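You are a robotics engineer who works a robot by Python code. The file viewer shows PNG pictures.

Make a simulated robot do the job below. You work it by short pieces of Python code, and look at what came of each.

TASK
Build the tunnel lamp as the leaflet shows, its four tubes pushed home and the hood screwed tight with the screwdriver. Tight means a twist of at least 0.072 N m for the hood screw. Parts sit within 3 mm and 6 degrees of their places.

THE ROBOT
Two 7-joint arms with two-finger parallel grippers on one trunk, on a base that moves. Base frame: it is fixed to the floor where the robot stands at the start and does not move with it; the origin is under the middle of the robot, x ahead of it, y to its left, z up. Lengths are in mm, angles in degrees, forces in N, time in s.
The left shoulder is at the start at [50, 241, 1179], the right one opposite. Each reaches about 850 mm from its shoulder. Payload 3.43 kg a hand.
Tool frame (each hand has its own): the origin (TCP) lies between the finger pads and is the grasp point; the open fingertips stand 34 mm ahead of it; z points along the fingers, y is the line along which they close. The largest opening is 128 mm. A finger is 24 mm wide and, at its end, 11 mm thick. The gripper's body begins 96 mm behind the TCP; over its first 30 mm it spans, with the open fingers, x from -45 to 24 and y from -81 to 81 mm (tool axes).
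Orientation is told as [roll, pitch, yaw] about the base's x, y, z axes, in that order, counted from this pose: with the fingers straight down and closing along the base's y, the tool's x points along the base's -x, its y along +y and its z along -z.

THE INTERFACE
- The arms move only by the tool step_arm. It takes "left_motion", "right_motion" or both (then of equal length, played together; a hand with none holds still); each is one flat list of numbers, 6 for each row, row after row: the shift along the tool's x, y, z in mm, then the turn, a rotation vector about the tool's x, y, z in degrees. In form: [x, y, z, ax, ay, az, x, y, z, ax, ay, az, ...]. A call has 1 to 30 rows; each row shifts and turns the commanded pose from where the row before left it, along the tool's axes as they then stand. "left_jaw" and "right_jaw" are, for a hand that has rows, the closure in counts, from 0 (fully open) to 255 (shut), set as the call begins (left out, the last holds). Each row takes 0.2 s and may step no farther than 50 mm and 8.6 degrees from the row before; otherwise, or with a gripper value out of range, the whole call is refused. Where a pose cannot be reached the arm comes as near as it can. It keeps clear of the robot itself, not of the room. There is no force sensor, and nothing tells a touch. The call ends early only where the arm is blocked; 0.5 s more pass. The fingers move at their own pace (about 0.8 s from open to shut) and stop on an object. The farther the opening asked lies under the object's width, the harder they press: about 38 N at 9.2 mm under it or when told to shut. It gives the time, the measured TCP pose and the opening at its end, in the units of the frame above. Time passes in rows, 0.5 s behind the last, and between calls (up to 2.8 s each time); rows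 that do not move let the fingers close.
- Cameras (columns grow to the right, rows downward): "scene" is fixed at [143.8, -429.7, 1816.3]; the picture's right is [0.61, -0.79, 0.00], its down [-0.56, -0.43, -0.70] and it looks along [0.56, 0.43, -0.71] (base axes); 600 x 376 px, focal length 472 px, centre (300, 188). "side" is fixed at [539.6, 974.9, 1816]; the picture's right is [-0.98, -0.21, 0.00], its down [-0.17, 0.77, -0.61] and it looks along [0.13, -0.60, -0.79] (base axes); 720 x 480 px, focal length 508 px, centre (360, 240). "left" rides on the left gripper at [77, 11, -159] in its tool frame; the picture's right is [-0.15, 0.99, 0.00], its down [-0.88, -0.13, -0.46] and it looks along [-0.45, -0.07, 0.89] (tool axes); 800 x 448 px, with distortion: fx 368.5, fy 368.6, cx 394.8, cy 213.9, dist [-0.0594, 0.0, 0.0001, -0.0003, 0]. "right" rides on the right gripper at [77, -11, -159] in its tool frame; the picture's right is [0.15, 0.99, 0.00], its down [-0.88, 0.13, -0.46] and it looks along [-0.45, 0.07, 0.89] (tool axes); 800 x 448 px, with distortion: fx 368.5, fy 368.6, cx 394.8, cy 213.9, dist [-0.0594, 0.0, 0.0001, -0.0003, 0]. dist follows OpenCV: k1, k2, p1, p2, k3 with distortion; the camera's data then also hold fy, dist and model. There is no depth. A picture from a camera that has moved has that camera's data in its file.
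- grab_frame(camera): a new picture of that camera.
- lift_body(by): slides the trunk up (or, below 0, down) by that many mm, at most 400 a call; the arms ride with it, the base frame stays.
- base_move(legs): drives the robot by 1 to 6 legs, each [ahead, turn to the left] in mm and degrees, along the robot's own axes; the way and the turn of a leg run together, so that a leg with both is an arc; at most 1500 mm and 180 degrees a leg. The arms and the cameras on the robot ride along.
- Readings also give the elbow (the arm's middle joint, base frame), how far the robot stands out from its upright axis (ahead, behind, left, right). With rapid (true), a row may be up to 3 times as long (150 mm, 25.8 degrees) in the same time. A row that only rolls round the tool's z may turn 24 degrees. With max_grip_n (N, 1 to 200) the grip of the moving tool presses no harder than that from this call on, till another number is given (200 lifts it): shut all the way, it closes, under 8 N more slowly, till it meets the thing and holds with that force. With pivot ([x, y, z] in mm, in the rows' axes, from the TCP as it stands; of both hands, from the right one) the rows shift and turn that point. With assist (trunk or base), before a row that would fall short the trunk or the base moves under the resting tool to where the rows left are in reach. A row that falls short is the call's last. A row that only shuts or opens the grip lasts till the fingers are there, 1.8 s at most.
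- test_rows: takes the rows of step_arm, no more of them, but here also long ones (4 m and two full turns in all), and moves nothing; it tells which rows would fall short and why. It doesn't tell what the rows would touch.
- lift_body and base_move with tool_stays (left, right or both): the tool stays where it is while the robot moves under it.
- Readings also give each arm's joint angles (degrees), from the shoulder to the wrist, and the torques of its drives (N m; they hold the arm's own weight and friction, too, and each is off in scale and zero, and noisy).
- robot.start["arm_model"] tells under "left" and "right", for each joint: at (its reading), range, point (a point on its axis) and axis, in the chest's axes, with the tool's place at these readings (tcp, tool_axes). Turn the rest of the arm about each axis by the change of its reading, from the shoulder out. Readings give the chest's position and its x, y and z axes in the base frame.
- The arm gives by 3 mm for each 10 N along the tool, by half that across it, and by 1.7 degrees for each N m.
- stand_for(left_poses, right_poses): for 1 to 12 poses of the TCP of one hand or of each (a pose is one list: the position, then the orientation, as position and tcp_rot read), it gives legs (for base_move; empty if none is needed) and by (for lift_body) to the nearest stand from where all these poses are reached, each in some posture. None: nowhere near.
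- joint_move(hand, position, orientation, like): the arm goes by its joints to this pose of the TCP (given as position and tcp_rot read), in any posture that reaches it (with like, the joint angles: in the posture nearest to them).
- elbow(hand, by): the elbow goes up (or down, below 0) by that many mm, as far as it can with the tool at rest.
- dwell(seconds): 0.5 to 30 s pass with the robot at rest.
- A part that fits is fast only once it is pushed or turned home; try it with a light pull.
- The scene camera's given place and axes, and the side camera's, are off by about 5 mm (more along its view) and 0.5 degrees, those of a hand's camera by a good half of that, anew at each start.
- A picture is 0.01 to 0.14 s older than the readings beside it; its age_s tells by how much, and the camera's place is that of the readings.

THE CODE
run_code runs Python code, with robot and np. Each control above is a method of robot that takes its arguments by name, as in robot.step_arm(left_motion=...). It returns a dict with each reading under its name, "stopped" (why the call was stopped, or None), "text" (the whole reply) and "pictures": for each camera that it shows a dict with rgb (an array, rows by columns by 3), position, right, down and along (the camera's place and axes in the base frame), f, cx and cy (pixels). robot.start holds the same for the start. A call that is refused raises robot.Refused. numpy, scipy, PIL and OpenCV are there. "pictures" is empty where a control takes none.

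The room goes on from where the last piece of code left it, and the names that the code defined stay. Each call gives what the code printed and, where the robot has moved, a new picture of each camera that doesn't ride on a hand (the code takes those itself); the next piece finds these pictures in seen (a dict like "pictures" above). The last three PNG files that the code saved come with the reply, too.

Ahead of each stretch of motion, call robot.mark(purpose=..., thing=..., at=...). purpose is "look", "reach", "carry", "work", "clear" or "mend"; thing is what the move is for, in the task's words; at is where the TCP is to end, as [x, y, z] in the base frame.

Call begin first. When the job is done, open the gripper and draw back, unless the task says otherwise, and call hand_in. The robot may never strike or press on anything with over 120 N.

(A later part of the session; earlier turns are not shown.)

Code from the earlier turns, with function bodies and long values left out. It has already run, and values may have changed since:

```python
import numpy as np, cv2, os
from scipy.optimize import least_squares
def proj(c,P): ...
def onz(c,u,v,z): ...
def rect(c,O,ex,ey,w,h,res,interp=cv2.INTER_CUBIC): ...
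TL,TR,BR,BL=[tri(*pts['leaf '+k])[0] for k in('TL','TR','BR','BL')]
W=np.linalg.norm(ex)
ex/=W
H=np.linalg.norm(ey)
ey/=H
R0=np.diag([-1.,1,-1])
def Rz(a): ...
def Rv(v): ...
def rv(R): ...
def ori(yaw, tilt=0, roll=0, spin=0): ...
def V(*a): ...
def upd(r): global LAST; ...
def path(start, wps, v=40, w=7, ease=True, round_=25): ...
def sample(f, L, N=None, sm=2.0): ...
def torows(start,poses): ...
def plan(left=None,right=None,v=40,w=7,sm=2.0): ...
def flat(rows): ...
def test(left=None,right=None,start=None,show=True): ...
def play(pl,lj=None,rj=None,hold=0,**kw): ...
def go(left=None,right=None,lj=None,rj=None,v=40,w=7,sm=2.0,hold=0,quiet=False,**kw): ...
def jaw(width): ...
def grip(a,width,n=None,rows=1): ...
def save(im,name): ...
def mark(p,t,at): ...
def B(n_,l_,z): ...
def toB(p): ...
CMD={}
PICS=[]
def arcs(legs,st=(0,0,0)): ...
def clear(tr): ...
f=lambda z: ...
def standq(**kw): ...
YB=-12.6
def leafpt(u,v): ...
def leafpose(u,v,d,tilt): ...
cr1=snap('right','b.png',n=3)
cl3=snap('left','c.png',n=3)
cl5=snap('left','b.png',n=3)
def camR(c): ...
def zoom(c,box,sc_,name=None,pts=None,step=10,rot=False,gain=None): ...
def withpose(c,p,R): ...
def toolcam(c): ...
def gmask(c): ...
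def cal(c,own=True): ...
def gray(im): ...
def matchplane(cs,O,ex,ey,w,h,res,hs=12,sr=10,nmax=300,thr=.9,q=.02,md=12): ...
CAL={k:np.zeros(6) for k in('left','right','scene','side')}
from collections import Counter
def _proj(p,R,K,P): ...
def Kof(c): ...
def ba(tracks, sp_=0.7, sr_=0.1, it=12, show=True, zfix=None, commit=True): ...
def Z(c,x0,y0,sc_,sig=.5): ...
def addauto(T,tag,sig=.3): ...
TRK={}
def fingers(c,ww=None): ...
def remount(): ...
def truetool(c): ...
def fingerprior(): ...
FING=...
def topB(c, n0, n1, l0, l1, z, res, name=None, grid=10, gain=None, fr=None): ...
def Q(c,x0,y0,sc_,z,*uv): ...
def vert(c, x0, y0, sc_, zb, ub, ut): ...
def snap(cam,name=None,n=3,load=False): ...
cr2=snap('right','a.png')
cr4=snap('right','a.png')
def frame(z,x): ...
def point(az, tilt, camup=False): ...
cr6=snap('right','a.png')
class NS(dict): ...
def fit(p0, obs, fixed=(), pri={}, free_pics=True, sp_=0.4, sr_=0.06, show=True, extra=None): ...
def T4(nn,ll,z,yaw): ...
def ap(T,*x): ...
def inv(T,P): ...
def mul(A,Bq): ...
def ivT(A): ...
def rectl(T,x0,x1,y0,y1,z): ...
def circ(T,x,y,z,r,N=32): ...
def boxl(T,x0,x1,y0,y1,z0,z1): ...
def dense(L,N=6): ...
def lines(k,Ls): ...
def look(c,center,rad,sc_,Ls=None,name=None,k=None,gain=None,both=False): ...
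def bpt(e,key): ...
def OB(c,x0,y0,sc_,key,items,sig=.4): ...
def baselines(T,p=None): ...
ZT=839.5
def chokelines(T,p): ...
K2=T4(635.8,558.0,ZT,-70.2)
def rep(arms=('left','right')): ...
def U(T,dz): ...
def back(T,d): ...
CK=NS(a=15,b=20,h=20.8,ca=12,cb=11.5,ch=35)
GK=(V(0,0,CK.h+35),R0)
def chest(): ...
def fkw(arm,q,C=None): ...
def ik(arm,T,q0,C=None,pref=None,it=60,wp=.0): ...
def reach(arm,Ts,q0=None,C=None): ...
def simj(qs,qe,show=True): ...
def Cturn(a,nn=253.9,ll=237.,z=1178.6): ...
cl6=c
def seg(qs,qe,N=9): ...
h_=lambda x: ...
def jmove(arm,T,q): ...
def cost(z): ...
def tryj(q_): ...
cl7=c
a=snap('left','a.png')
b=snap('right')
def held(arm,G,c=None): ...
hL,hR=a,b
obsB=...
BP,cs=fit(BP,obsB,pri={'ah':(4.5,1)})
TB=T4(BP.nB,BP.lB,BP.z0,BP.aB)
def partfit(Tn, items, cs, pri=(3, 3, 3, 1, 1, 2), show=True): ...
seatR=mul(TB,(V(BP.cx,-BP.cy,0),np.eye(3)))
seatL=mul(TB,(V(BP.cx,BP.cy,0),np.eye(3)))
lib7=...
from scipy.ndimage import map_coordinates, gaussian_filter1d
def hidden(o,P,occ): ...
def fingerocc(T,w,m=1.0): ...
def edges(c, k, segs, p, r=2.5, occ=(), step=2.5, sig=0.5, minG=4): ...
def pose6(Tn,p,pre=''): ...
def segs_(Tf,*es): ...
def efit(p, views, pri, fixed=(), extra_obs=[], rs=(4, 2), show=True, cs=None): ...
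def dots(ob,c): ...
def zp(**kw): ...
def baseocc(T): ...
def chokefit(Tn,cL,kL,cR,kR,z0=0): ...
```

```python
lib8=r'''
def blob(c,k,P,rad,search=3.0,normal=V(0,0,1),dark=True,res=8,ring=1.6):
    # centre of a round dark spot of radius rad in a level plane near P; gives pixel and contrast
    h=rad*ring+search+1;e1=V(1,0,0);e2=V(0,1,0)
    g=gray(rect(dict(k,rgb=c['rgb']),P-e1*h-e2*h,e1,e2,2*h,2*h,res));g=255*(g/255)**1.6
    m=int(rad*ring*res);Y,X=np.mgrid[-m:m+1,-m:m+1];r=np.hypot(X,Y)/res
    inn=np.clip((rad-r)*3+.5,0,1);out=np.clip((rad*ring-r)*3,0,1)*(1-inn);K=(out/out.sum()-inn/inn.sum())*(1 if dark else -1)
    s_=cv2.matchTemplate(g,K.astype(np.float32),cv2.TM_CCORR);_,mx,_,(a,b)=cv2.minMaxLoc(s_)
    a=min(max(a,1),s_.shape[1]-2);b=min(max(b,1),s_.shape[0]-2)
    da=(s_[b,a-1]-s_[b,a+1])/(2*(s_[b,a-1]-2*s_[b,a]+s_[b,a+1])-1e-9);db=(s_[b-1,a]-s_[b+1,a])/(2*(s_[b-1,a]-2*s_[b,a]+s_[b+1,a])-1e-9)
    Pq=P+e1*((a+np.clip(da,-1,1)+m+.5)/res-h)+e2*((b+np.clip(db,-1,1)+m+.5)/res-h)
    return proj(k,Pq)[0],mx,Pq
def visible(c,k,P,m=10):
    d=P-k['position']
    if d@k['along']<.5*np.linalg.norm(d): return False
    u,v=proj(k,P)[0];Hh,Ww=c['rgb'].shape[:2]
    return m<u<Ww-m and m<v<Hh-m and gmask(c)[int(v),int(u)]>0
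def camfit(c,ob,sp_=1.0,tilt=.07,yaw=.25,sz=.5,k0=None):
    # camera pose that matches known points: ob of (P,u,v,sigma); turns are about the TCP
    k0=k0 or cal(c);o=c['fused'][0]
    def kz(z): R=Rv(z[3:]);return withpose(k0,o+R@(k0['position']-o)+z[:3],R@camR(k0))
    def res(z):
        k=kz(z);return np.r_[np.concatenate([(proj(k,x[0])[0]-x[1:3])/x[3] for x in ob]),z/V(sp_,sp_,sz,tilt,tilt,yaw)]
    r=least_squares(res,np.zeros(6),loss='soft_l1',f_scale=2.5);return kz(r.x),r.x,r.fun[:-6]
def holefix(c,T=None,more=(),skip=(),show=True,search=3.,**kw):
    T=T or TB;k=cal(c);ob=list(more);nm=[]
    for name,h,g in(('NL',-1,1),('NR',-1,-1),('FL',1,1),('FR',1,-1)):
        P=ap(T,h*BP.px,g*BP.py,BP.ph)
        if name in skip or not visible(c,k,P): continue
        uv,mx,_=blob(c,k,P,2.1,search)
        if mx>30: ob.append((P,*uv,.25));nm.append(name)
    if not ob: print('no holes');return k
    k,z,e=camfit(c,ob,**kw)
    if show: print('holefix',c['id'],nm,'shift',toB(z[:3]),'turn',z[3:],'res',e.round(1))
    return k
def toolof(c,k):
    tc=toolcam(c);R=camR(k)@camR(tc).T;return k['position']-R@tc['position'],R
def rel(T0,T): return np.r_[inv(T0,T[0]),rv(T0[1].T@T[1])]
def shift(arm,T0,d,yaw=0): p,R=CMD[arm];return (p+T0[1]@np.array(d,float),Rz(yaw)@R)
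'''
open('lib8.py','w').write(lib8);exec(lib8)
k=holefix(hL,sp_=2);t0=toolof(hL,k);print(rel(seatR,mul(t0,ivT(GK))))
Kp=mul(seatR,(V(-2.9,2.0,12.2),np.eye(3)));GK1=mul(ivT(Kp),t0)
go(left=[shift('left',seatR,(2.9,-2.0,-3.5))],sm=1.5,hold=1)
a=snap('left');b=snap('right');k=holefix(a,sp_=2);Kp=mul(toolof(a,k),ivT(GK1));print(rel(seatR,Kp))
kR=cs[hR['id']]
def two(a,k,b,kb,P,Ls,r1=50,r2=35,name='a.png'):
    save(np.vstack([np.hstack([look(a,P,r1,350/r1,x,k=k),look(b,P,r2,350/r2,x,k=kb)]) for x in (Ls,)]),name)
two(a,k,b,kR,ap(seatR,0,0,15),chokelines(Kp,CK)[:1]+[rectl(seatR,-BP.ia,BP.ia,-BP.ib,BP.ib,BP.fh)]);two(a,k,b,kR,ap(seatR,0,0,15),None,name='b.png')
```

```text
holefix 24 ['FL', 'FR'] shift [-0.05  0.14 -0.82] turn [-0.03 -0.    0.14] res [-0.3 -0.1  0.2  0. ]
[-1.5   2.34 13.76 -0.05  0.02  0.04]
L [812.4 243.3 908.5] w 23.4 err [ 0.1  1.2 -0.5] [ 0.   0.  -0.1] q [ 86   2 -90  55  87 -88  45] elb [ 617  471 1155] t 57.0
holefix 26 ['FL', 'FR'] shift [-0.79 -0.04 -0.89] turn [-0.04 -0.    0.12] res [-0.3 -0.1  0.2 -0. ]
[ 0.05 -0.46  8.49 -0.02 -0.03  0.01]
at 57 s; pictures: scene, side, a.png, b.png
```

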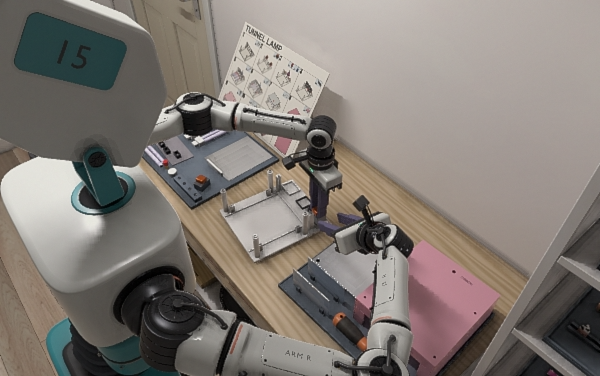

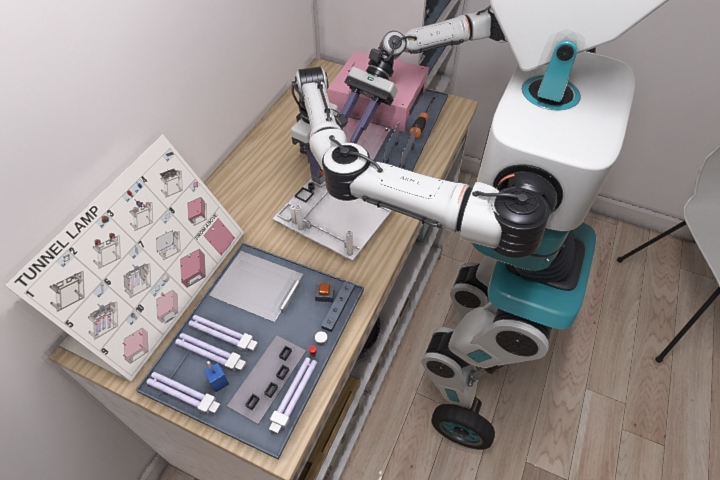

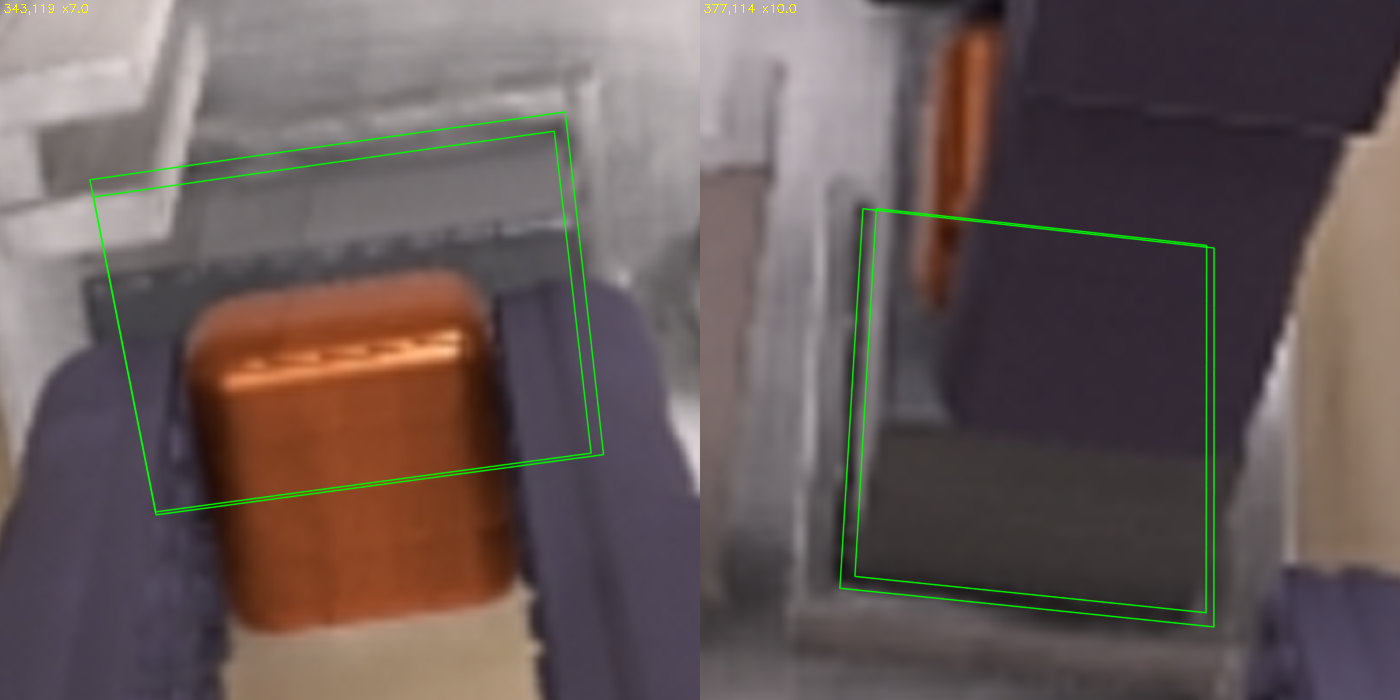

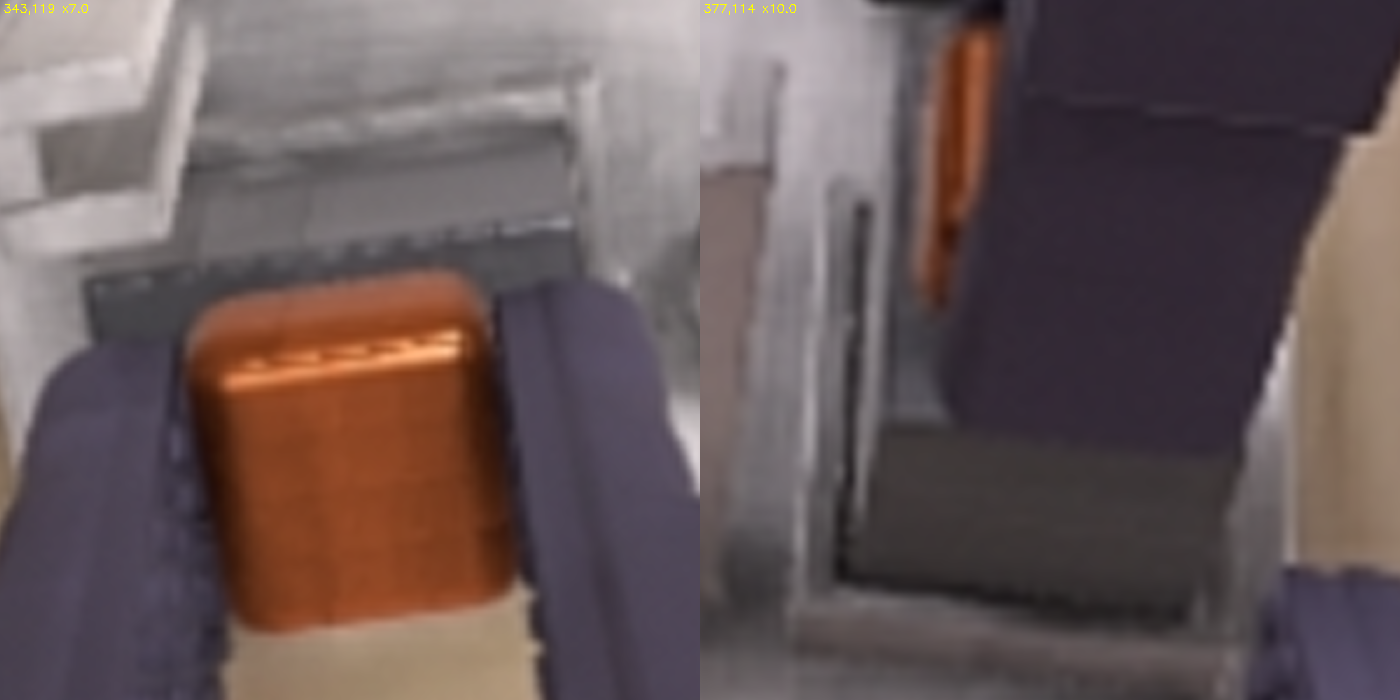

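```python
def wrench(arm,r0,r1=None):
    # outside force on the tool (bench axes) from the change of the drives' torques
    r1=r1 or LAST;P,R,pp,ax=fkw(arm,r1[arm+'_joint angles']);J=np.vstack([np.cross(ax,P-pp).T/1000,ax.T])
    dt=V(*r1[arm+'_joint torques'])-V(*r0[arm+'_joint torques']);Wt=1/V(.6,.6,.35,.35,.15,.15,.05)
    A=np.vstack([J.T*Wt[:,None],np.diag([.02]*3+[2.5]*3)]);w=-np.linalg.lstsq(A,np.r_[dt*Wt,np.zeros(6)],rcond=None)[0]
    return np.r_[toB(w[:3]).round(1),toB(w[3:]).round(2)]
r0=LAST
go(left=[(*shift('left',seatR,(0,.3,-10)),4)],sm=1.5,hold=1);print(wrench('left',r0))
a=snap('left',load=True);b=snap('right');k=holefix(a,sp_=2);Kp=mul(toolof(a,k),ivT(GK1));print(rel(seatR,Kp))
two(a,k,b,kR,ap(seatR,0,0,15),boxl(seatR,-15,15,-20,20,7,21))
```

```text
L [811.5 241.9 899.6] w 23.4 err [-0.9 -0.4  0.6] [0. 0. 0.] q [ 86   2 -92  55  88 -86  45] elb [ 615  469 1153] t 58.3
[ 0.5   1.1   3.3   0.02 -0.06 -0.  ]
holefix 28 ['FR'] shift [ 0.05  0.86 -0.01] turn [-0.   -0.   -0.01] res [ 0. -0.]
[ 0.5  -1.1   0.77 -0.03 -0.04 -0.12]
at 58 s; pictures: scene, side, a.png
```

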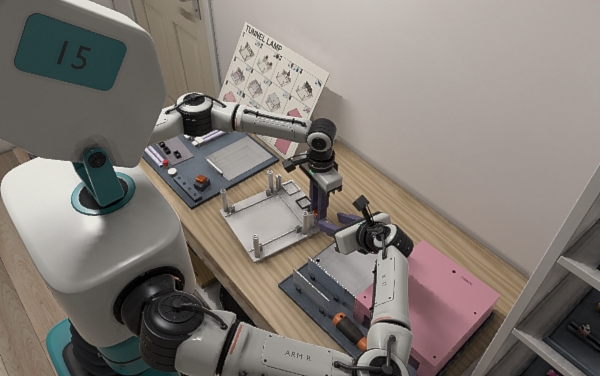

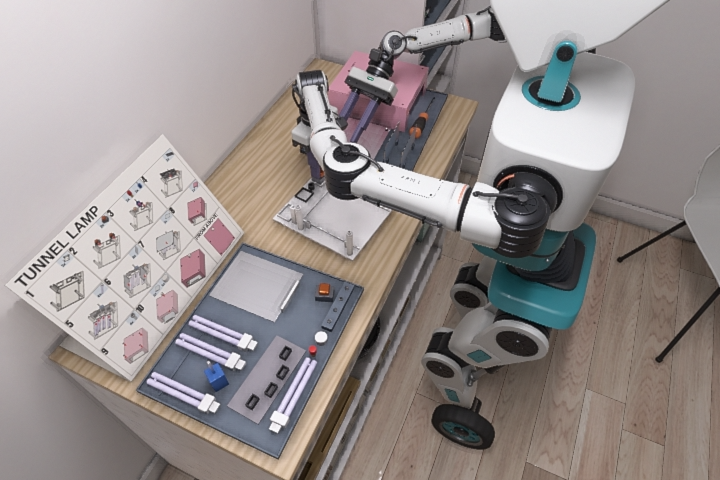

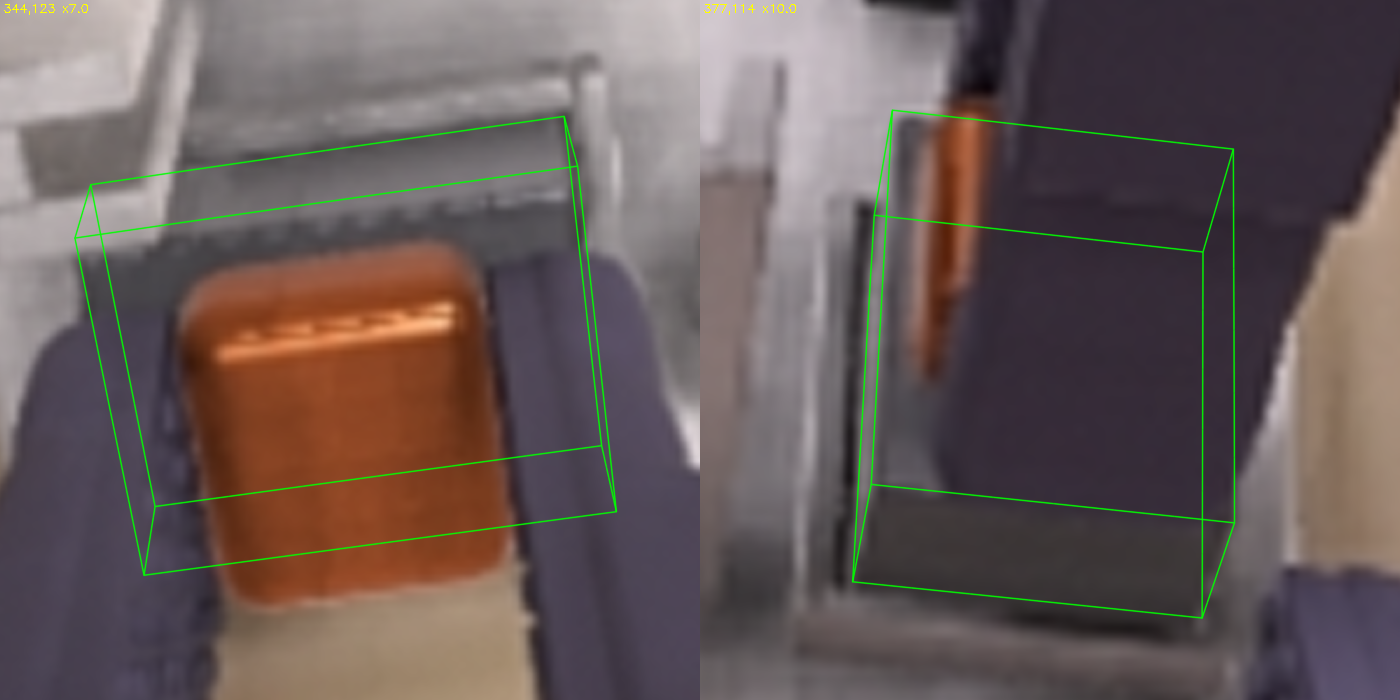

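```python
mark('clear','choke',U(CMD['left'],80)[0])
grip('left',40)
g=mul(K2,GK);u1=U(CMD['left'],82)
r=test(left=[u1,U(g,85),g])
assert 'every row' in r['text']
mark('reach','choke',g[0])
go(left=[u1,U(g,85),U(g,20),(*g,14)])
c=snap('left');b=snap('right')
save(np.hstack([look(c,ap(K2,0,0,20),(60,60),5,chokelines(K2,CK)),look(b,ap(seatR,0,10,15),30,10,boxl(seatR,-15,15,-20,20,7,21),k=kR)]),'a.png')
```

```text
L [811.5 242.1 899.3] w 40.2 err [-0.8 -0.3  0.3] [-0.1  0.   0. ] q [ 86   2 -92  55  88 -86  45] elb [ 614  466 1153] t 59.1
every row is in reach
L [636.2 557.6 894.4] w 40.4 err [ 0.4 -0.4 -0.9] [0.  0.2 0.2] q [ 82  71 -90 119  84 -84 -22] elb [ 422  768 1162] t 62.8
at 63 s; pictures: scene, side, a.png
```

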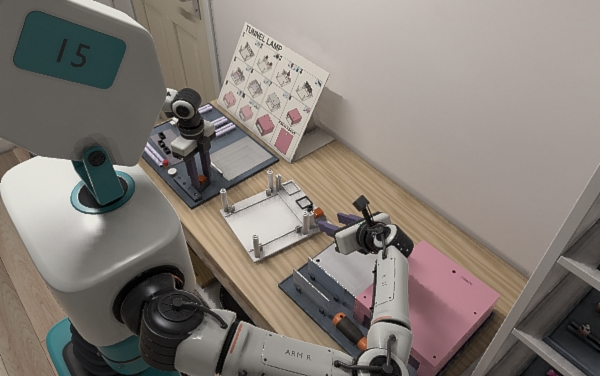

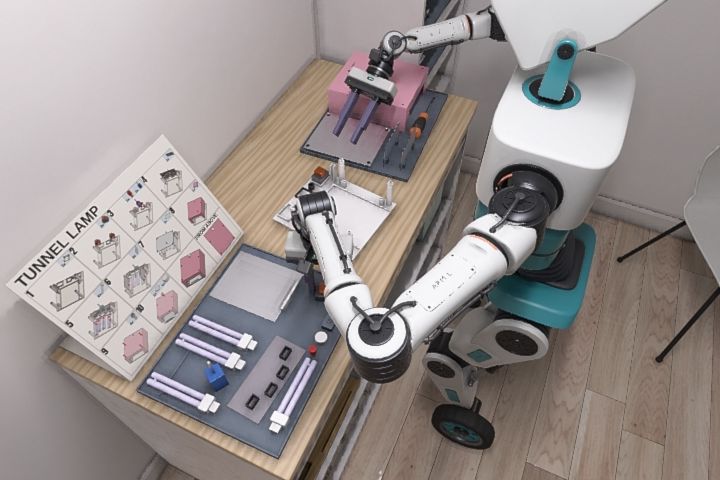

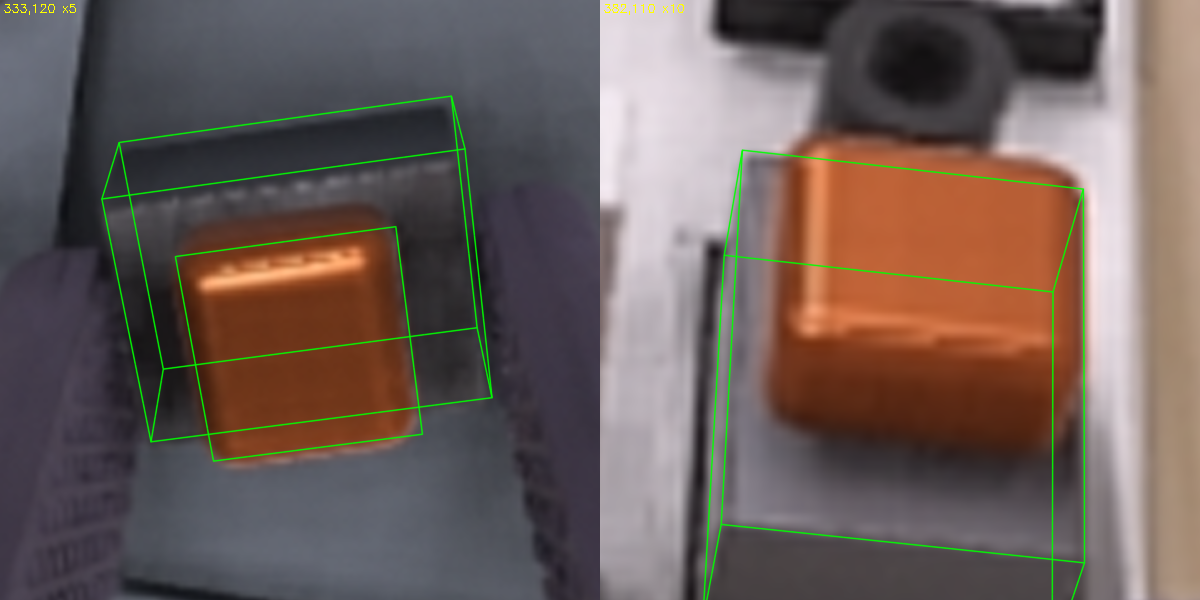

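```python
grip('left',0,n=30)
tg=mul(seatL,GK);tg=(tg[0]+seatL[1]@V(0,-.5,0),tg[1])
mark('carry','choke',tg[0])
go(left=[U(CMD['left'],105),U(tg,105),(*U(tg,14),25)])
a=snap('left');b=snap('right');k=holefix(a,sp_=2);t0=toolof(a,k);print(rel(seatL,mul(t0,ivT(GK))))
Kp=mul(t0,ivT(GK1))
two(a,k,b,kR,ap(seatL,0,0,20),boxl(Kp,-15,15,-20,20,0,21)+[rectl(seatL,-BP.ia,BP.ia,-BP.ib,BP.ib,BP.fh)]);two(a,k,b,kR,ap(seatL,0,0,20),None,name='b.png');print(rel(seatL,Kp))
save(np.hstack([zoom(x,(345,125,445,225),6) for x in(hL,a)]),'c.png')
```

```text
L [636.2 557.4 894.5] w 23.6 err [ 0.4 -0.6 -0.8] [0.1 0.1 0.2] q [ 82  71 -90 119  84 -84 -22] elb [ 420  767 1163] t 64.1
L [827.9 384.5 910.3] w 23.6 err [-0.3  1.7 -1. ] [-0.2  0.  -0.2] q [ 86  22 -90  66  88 -87  36] elb [ 598  574 1160] t 68.0
holefix 32 ['FL', 'FR'] shift [ 0.02  0.07 -0.6 ] turn [ 0.03 -0.02 -0.17] res [-0.1  0.1  0.2 -0.2]
[ 0.    0.92 12.02 -0.15  0.02 -0.33]
[-1.4   0.59 10.46 -0.1   0.   -0.37]
at 68 s; pictures: scene, side, a.png, b.png, c.png
```

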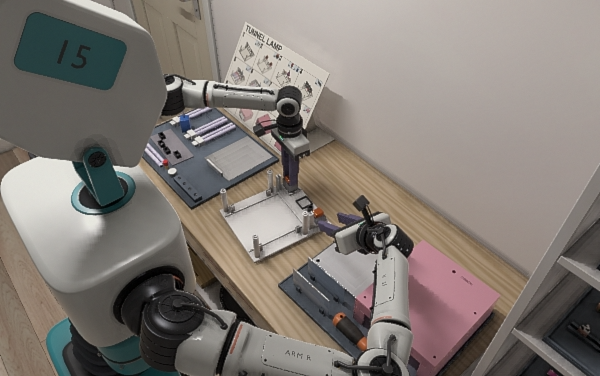

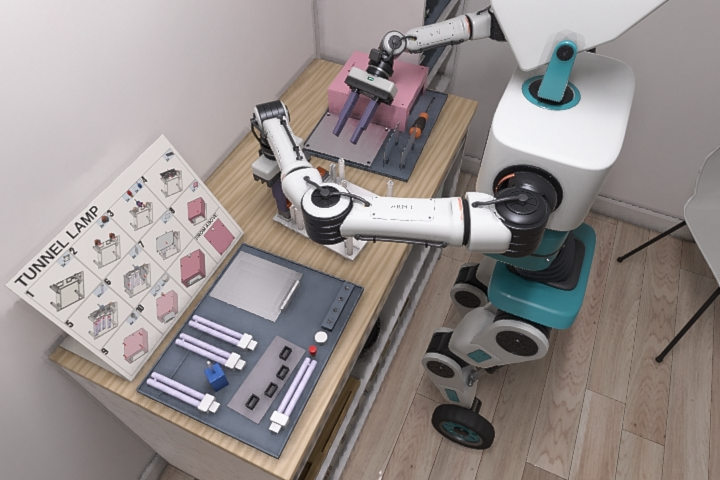

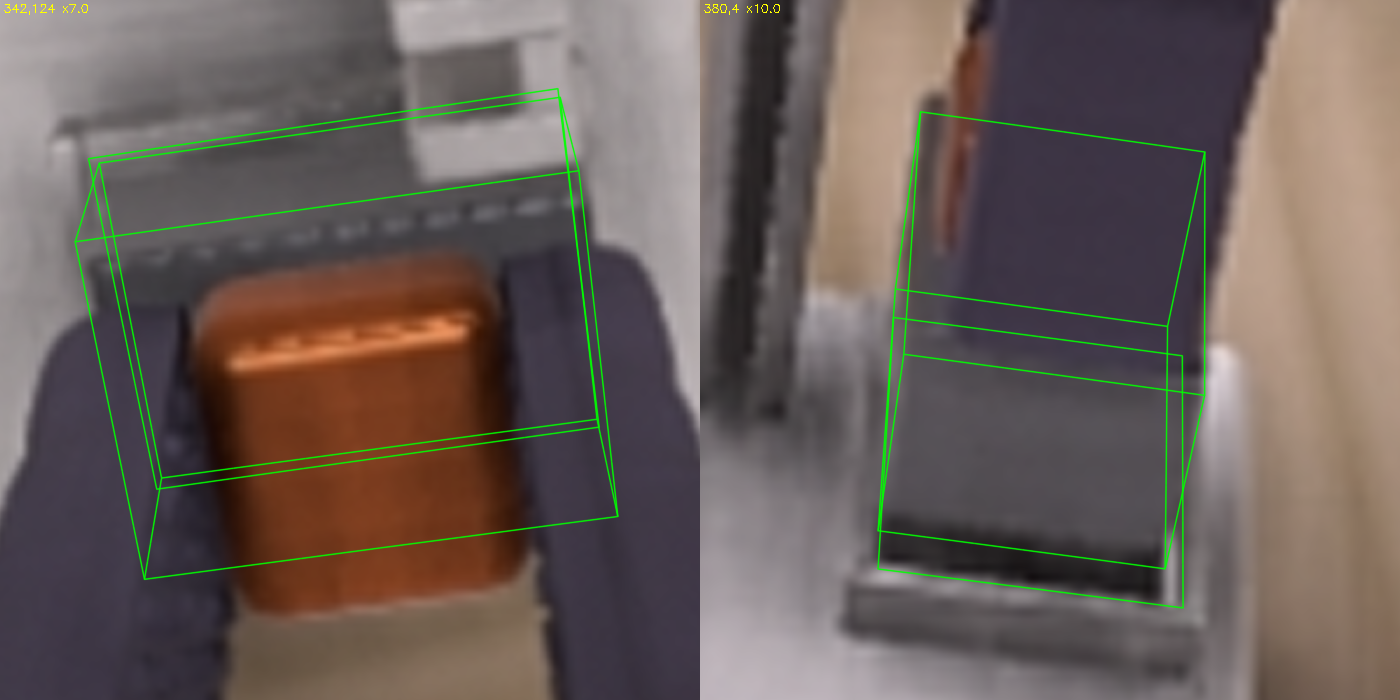

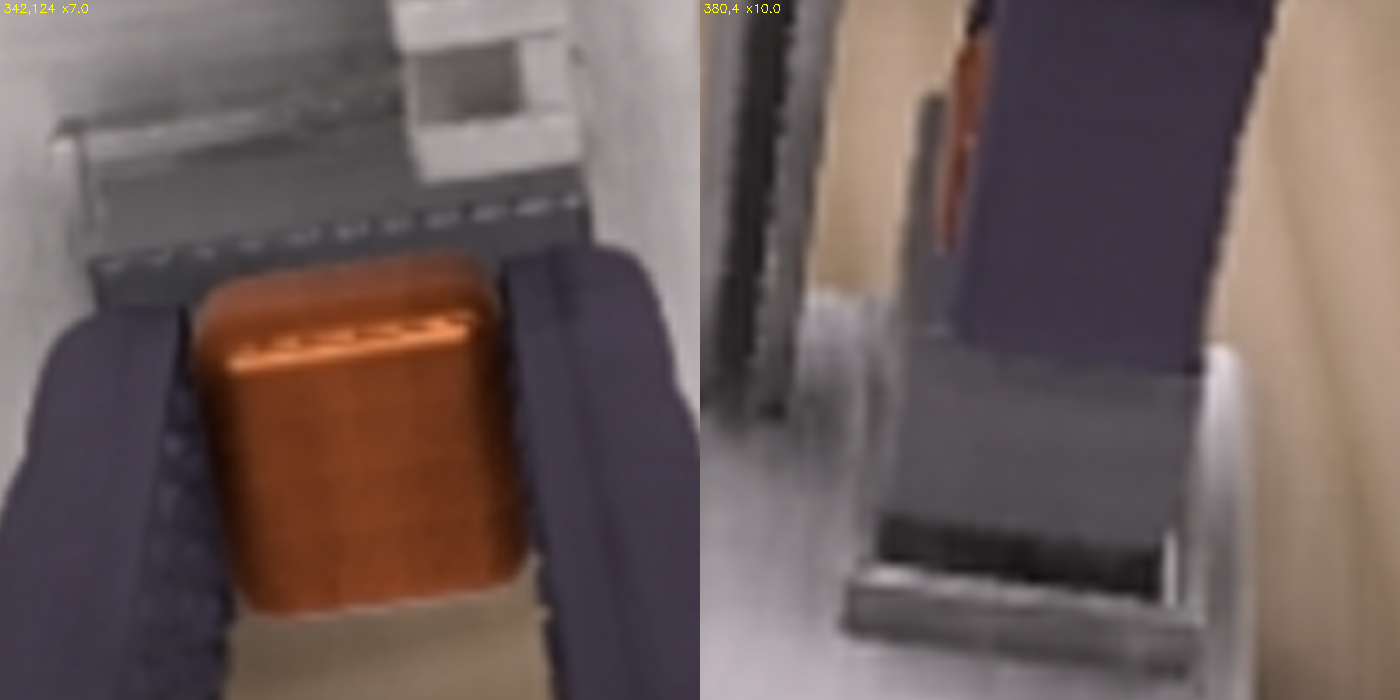

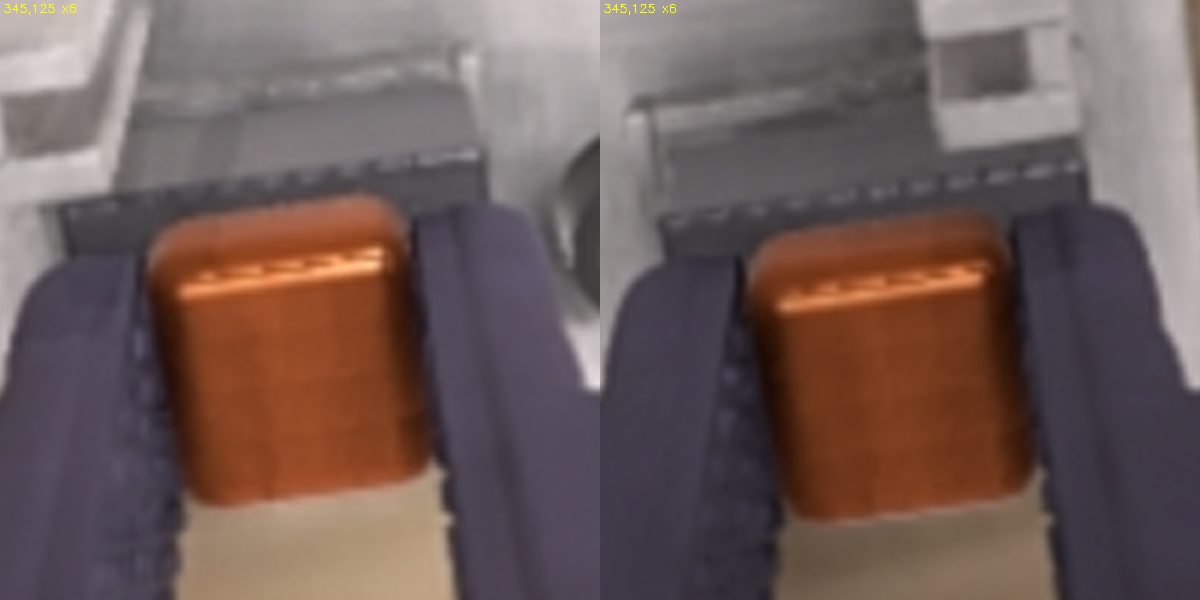

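```python
r0=LAST
t1=shift('left',seatL,(.4,-.6,-2),.3);t2=U(t1,-11)
go(left=[(*t1,3),(*t2,4)],sm=1.5,hold=1);print(wrench('left',r0))
a=snap('left',load=True);b=snap('right');k=holefix(a,sp_=2);Kp=mul(toolof(a,k),ivT(GK1));print(rel(seatL,Kp))
two(a,k,b,kR,ap(seatL,0,0,15),boxl(seatL,-15,15,-20,20,7,21))
```

```text
L [827.8 383.1 898.2] w 23.6 err [-0.7  1.  -0.1] [-0.2  0.  -0. ] q [ 85  22 -90  66  87 -86  36] elb [ 601  578 1153] t 69.3
[ 0.9  -0.6  -0.1   0.12  0.14 -0.05]
holefix 34 ['FL'] shift [-0.29 -0.21 -0.  ] turn [ 0.   -0.    0.01] res [-0. -0.]
[-1.03 -0.75 -0.51 -0.14  0.    0.23]
at 69 s; pictures: scene, side, a.png
```

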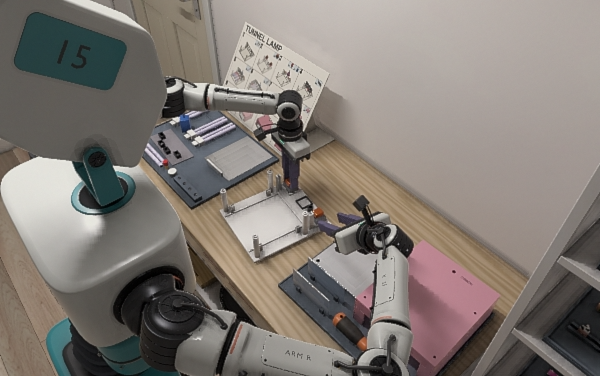

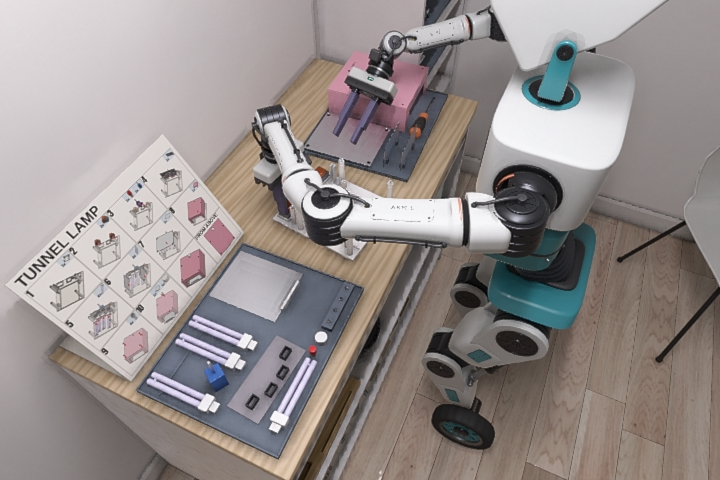

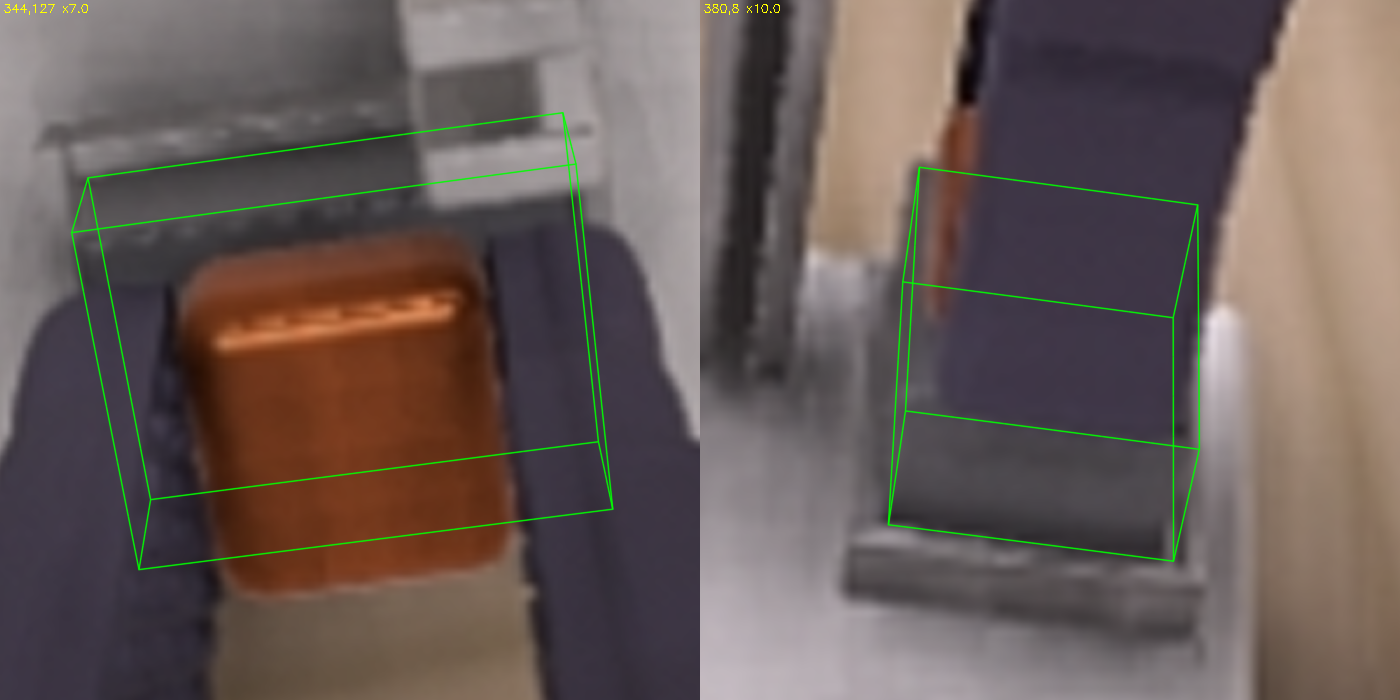

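```python
mark('clear','choke',U(CMD['left'],80)[0])
grip('left',40)
RP=T4(591.8,694.0,ZT,0)
g=(ap(RP,0,0,20+34),ori(YB,0));u1=U(CMD['left'],82)
r=test(left=[u1,U(g,85),g])
assert 'every row' in r['text']
mark('reach','red lamp',g[0])
go(left=[u1,U(g,85),U(g,30)],lj=jaw(40))
c=snap('left');b=snap('right');cRed=c
L=[circ(RP,0,0,0,4),circ(RP,0,0,12,7),circ(RP,0,0,28.6,7)]
save(np.vstack([np.hstack([look(c,ap(RP,0,0,15),30,8,x),look(cl5,ap(RP,0,0,15),30,8,x),look(PICS[3],ap(RP,0,0,15),20,12,x)]) for x in(None,L)]),'a.png');save(b['rgb'],'b.png')
```

```text
L [827.8 383.  898.3] w 40.7 err [-0.7  0.9 -0. ] [-0.2  0.  -0. ] q [ 85  22 -90  66  87 -86  36] elb [ 601  578 1153] t 70.1
every row is in reach
L [592.8 694.2 922.2] w 40.7 err [ 1.   0.2 -1.3] [-0.   0.3  0. ] q [ 83  93 -87 115  88 -86  22] elb [ 307  788 1183] t 73.7
at 74 s; pictures: scene, side, a.png, b.png
```

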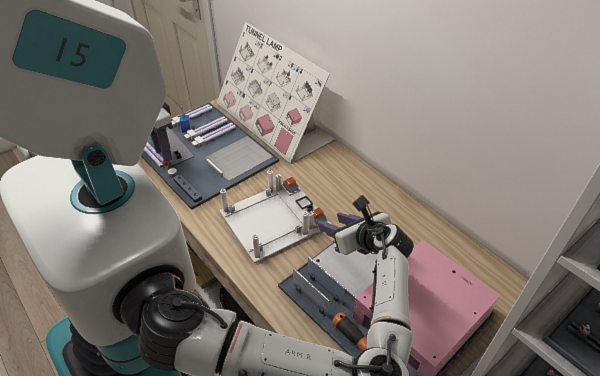

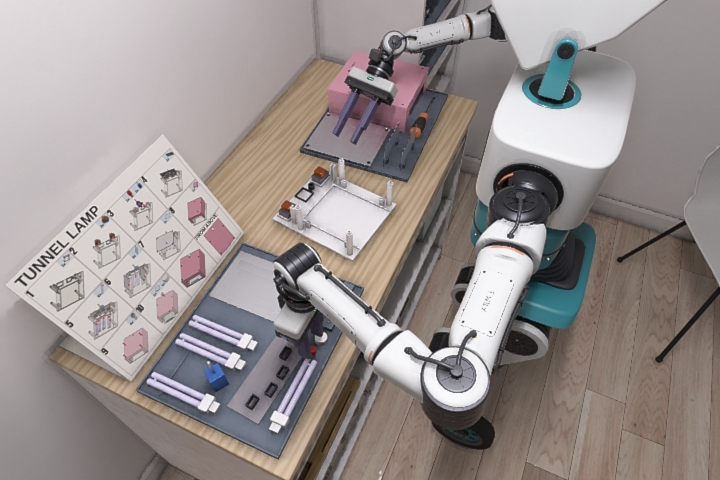

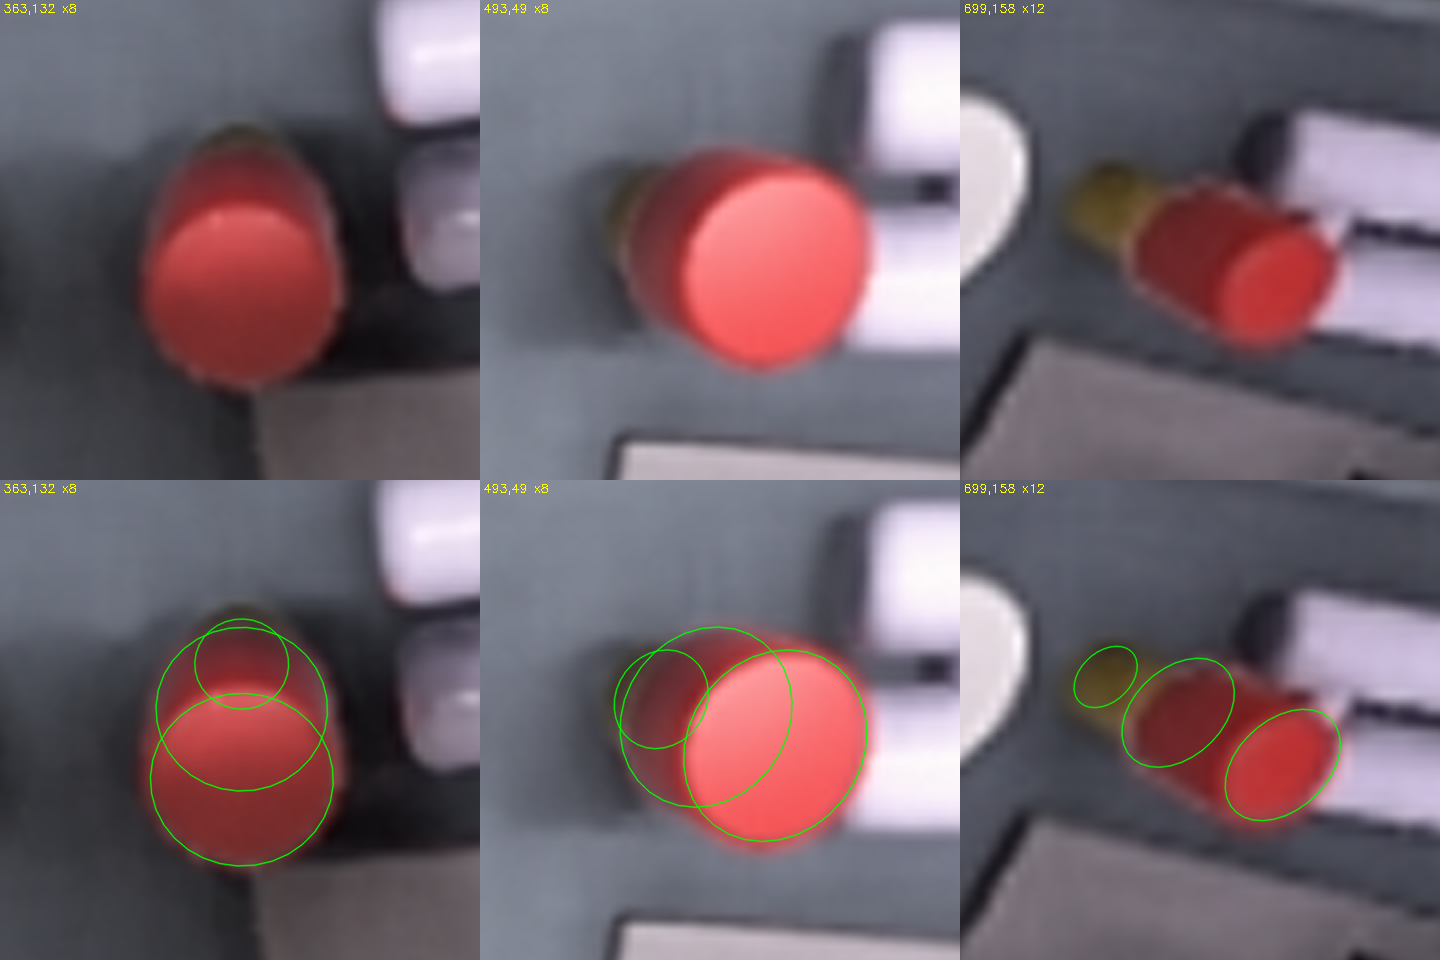

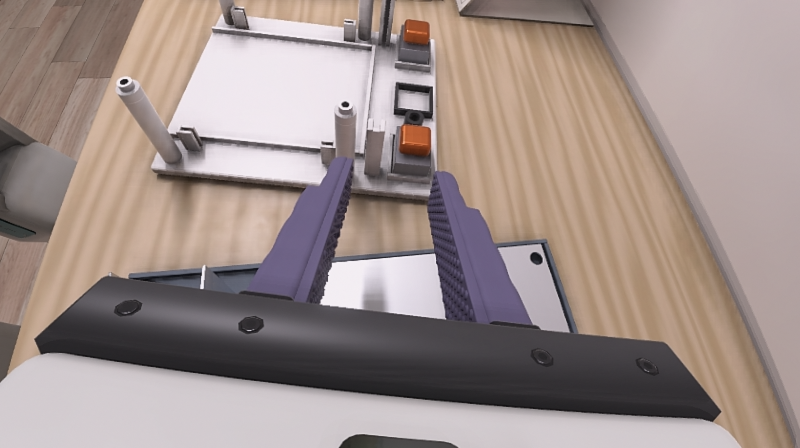

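```python
RP=T4(591.3,694.0,ZT,0)
g=(ap(RP,0,0,20.5+34)-B(.8,.2,-1),ori(YB,0))
go(left=[(*g,12)],lj=jaw(26),hold=1)
c0=snap('left')
grip('left',0,n=12)
c1=snap('left')
save(np.hstack([zoom(x,(360,140,430,215),8) for x in(c0,c1)]),'a.png')
def redlines(T): return [circ(T,0,0,0,4.6),circ(T,0,0,13.5,7.4),circ(T,0,0,29,7.4)]
save(np.hstack([zoom(x,(360,140,430,215),8,pts=lines(cal(x),redlines(RP))) for x in(c0,c1)]),'b.png')
print(rel(RP,truetool(c0)),rel(RP,truetool(c1)))
```

```text
L [591.1 695.1 895.2] w 26.5 err [0.6 1.3 0.2] [-0.   0.4  0. ] q [ 80  92 -90 114  86 -81  22] elb [ 310  790 1181] t 75.0
L [591.1 695.2 895. ] w 13.6 err [0.6 1.4 0. ] [-0.2 -0.   0.2] q [ 80  93 -90 115  86 -81  22] elb [ 309  786 1178] t 76.5
[   0.04    0.99   55.48    0.04 -179.7    -0.07] [  0.02   0.57  55.54  -0.15 179.97  -0.26]
at 77 s; pictures: scene, side, a.png, b.png
```

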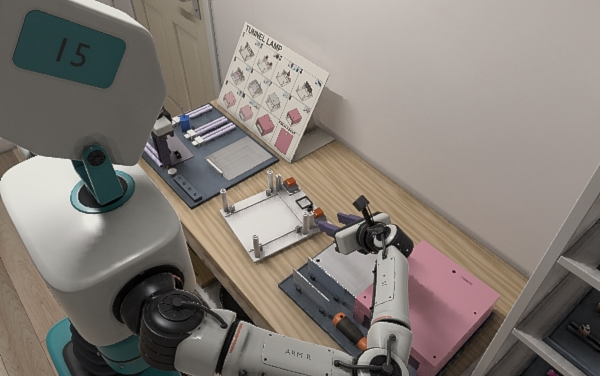

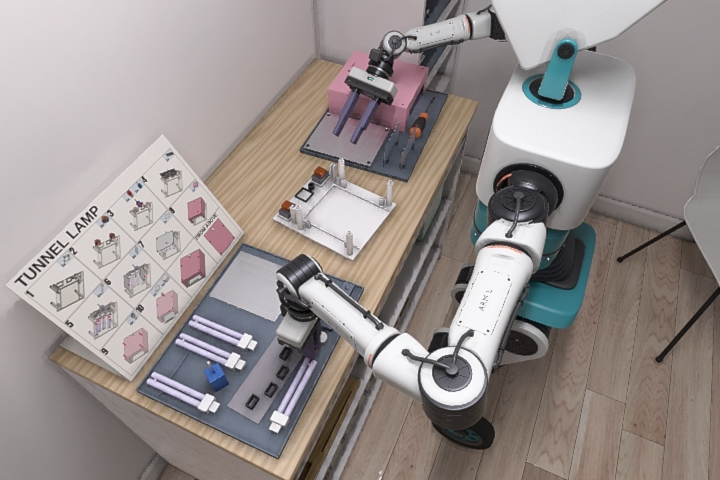

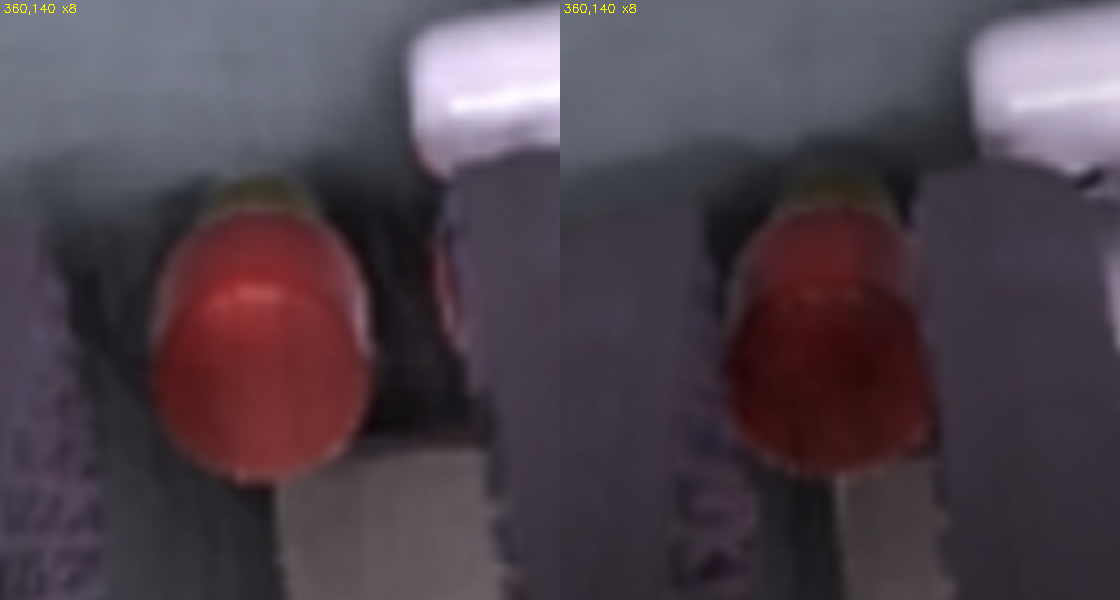

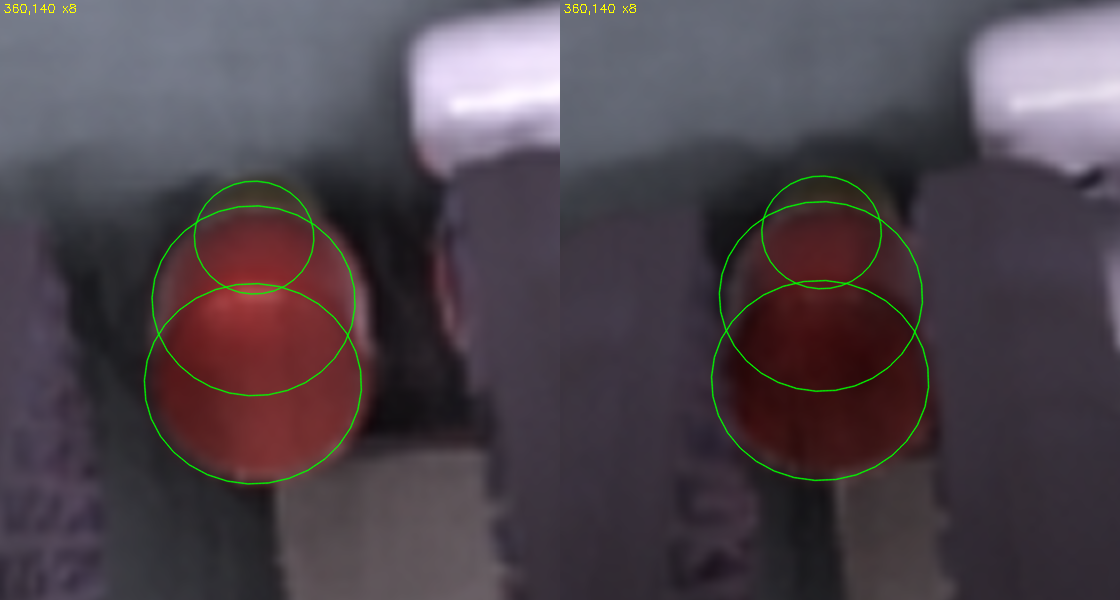

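```python
FING+=[('left',1,-1,13.6,360+143/8,140+213/8),('left',1,1,13.6,360+357/8,140+175/8),('left',1,-1,26.5,360+44/8,140+223/8),('left',1,1,26.5,360+447/8,140+165/8)]
FING+=[('right',1,-1,43.8,280+248/3.4,60+336/3.4),('right',1,1,43.8,280+528/3.4,60+378/3.4),('right',-1,1,43.8,280+499/3.4,60+502/3.4)]
T3=matchplane([cl3,cl7,cl6,cr1,cr2,cr4,hL],TL-ex*10+ey*100,ex,ey,W+30,H-90,1.3,sr=20,thr=.8,hs=14);print(len(T3),Counter(tuple(sorted(o[0] for o in t)) for t in T3))
addauto(T3,'leaf2',.4)
ba(TRK)
BP,cs=fit(BP,obsB,pri={'ah':(4.5,1)},show=False);print({k:round(BP[k],2) for k in('nB','lB','aB','z0','ph','rx','ry','tx','sx')})
TB=T4(BP.nB,BP.lB,BP.z0,BP.aB);kR=cs[cr6['id']]
tc=toolcam(c1);P=onz(withpose(tc,R0@tc['position'],R0@camR(tc)),360+(832-560)/8,140+380/8,29-55.5);print('cap centre in hand',P)
GR=(V(-P[0],-P[1],55.5),R0)
seatRed=mul(TB,(V(BP.rx,BP.ry,0),np.eye(3)));tg=mul(seatRed,GR)
mark('carry','red lamp',tg[0])
go(left=[U(CMD['left'],100),U(tg,100),(*U(tg,20),25)])
a=snap('left');b=snap('right');k=holefix(a,sp_=2);Kp=mul(toolof(a,k),ivT(GR));print(rel(seatRed,Kp))
Ls=redlines(Kp)+[circ(seatRed,0,0,BP.rh,5),circ(seatRed,0,0,BP.rh,8.7)]
two(a,k,b,kR,ap(seatRed,0,0,20),Ls,35,25);two(a,k,b,kR,ap(seatRed,0,0,20),None,35,25,name='b.png')
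```

```text
55 Counter({(7, 23): 23, (5, 7, 23): 8, (5, 14, 23): 5, (5, 7, 14, 23): 4, (5, 14): 4, (5, 14, 16, 23): 3, (14, 16): 3, (5, 23): 2, (7, 21): 1, (14, 16, 23): 1, (5, 14, 16): 1})
left [-0.38 -1.07  0.05 -0.18  0.33  0.04] +- [0.26 0.53 0.72 0.07 0.06 0.05]
right [ 2.01  0.15  0.56  0.29 -0.07 -0.18] +- [0.27 0.53 0.76 0.07 0.06 0.05]
scene [-1.97 -1.3  -5.1   0.19 -0.21 -0.37] +- [3.18 3.32 3.71 0.15 0.14 0.13]
side [ 1.56 -3.85  0.25 -0.02  0.02 -0.03] +- [2.98 2.84 2.14 0.13 0.14 0.11]
finger [11.45  0.66 32.73]
bad [('sl_d', 5, np.float64(2.2))] auto bad 2
{'nB': np.float64(693.45), 'lB': np.float64(329.69), 'aB': np.float64(-7.46), 'z0': np.float64(841.63), 'ph': np.float64(81.76), 'rx': np.float64(128.32), 'ry': np.float64(-31.37), 'tx': np.float64(128.58), 'sx': np.float64(94.47)}
cap centre in hand [ -0.13   0.06 -26.5 ]
L [817.1 282.6 915.6] w 13.6 err [ 0.4  0.7 -1.5] [-0.2  0.   0.4] q [ 87   9 -90  60  88 -88  44] elb [ 615  504 1161] t 81.0
holefix 40 ['FL', 'FR'] shift [-0.08 -0.05  0.36] turn [0.01 0.   0.15] res [ 0.1 -0.1 -0.1  0.1]
[-0.46  0.37 18.73 -0.12 -0.    0.43]
at 81 s; pictures: scene, side, a.png, b.png
```

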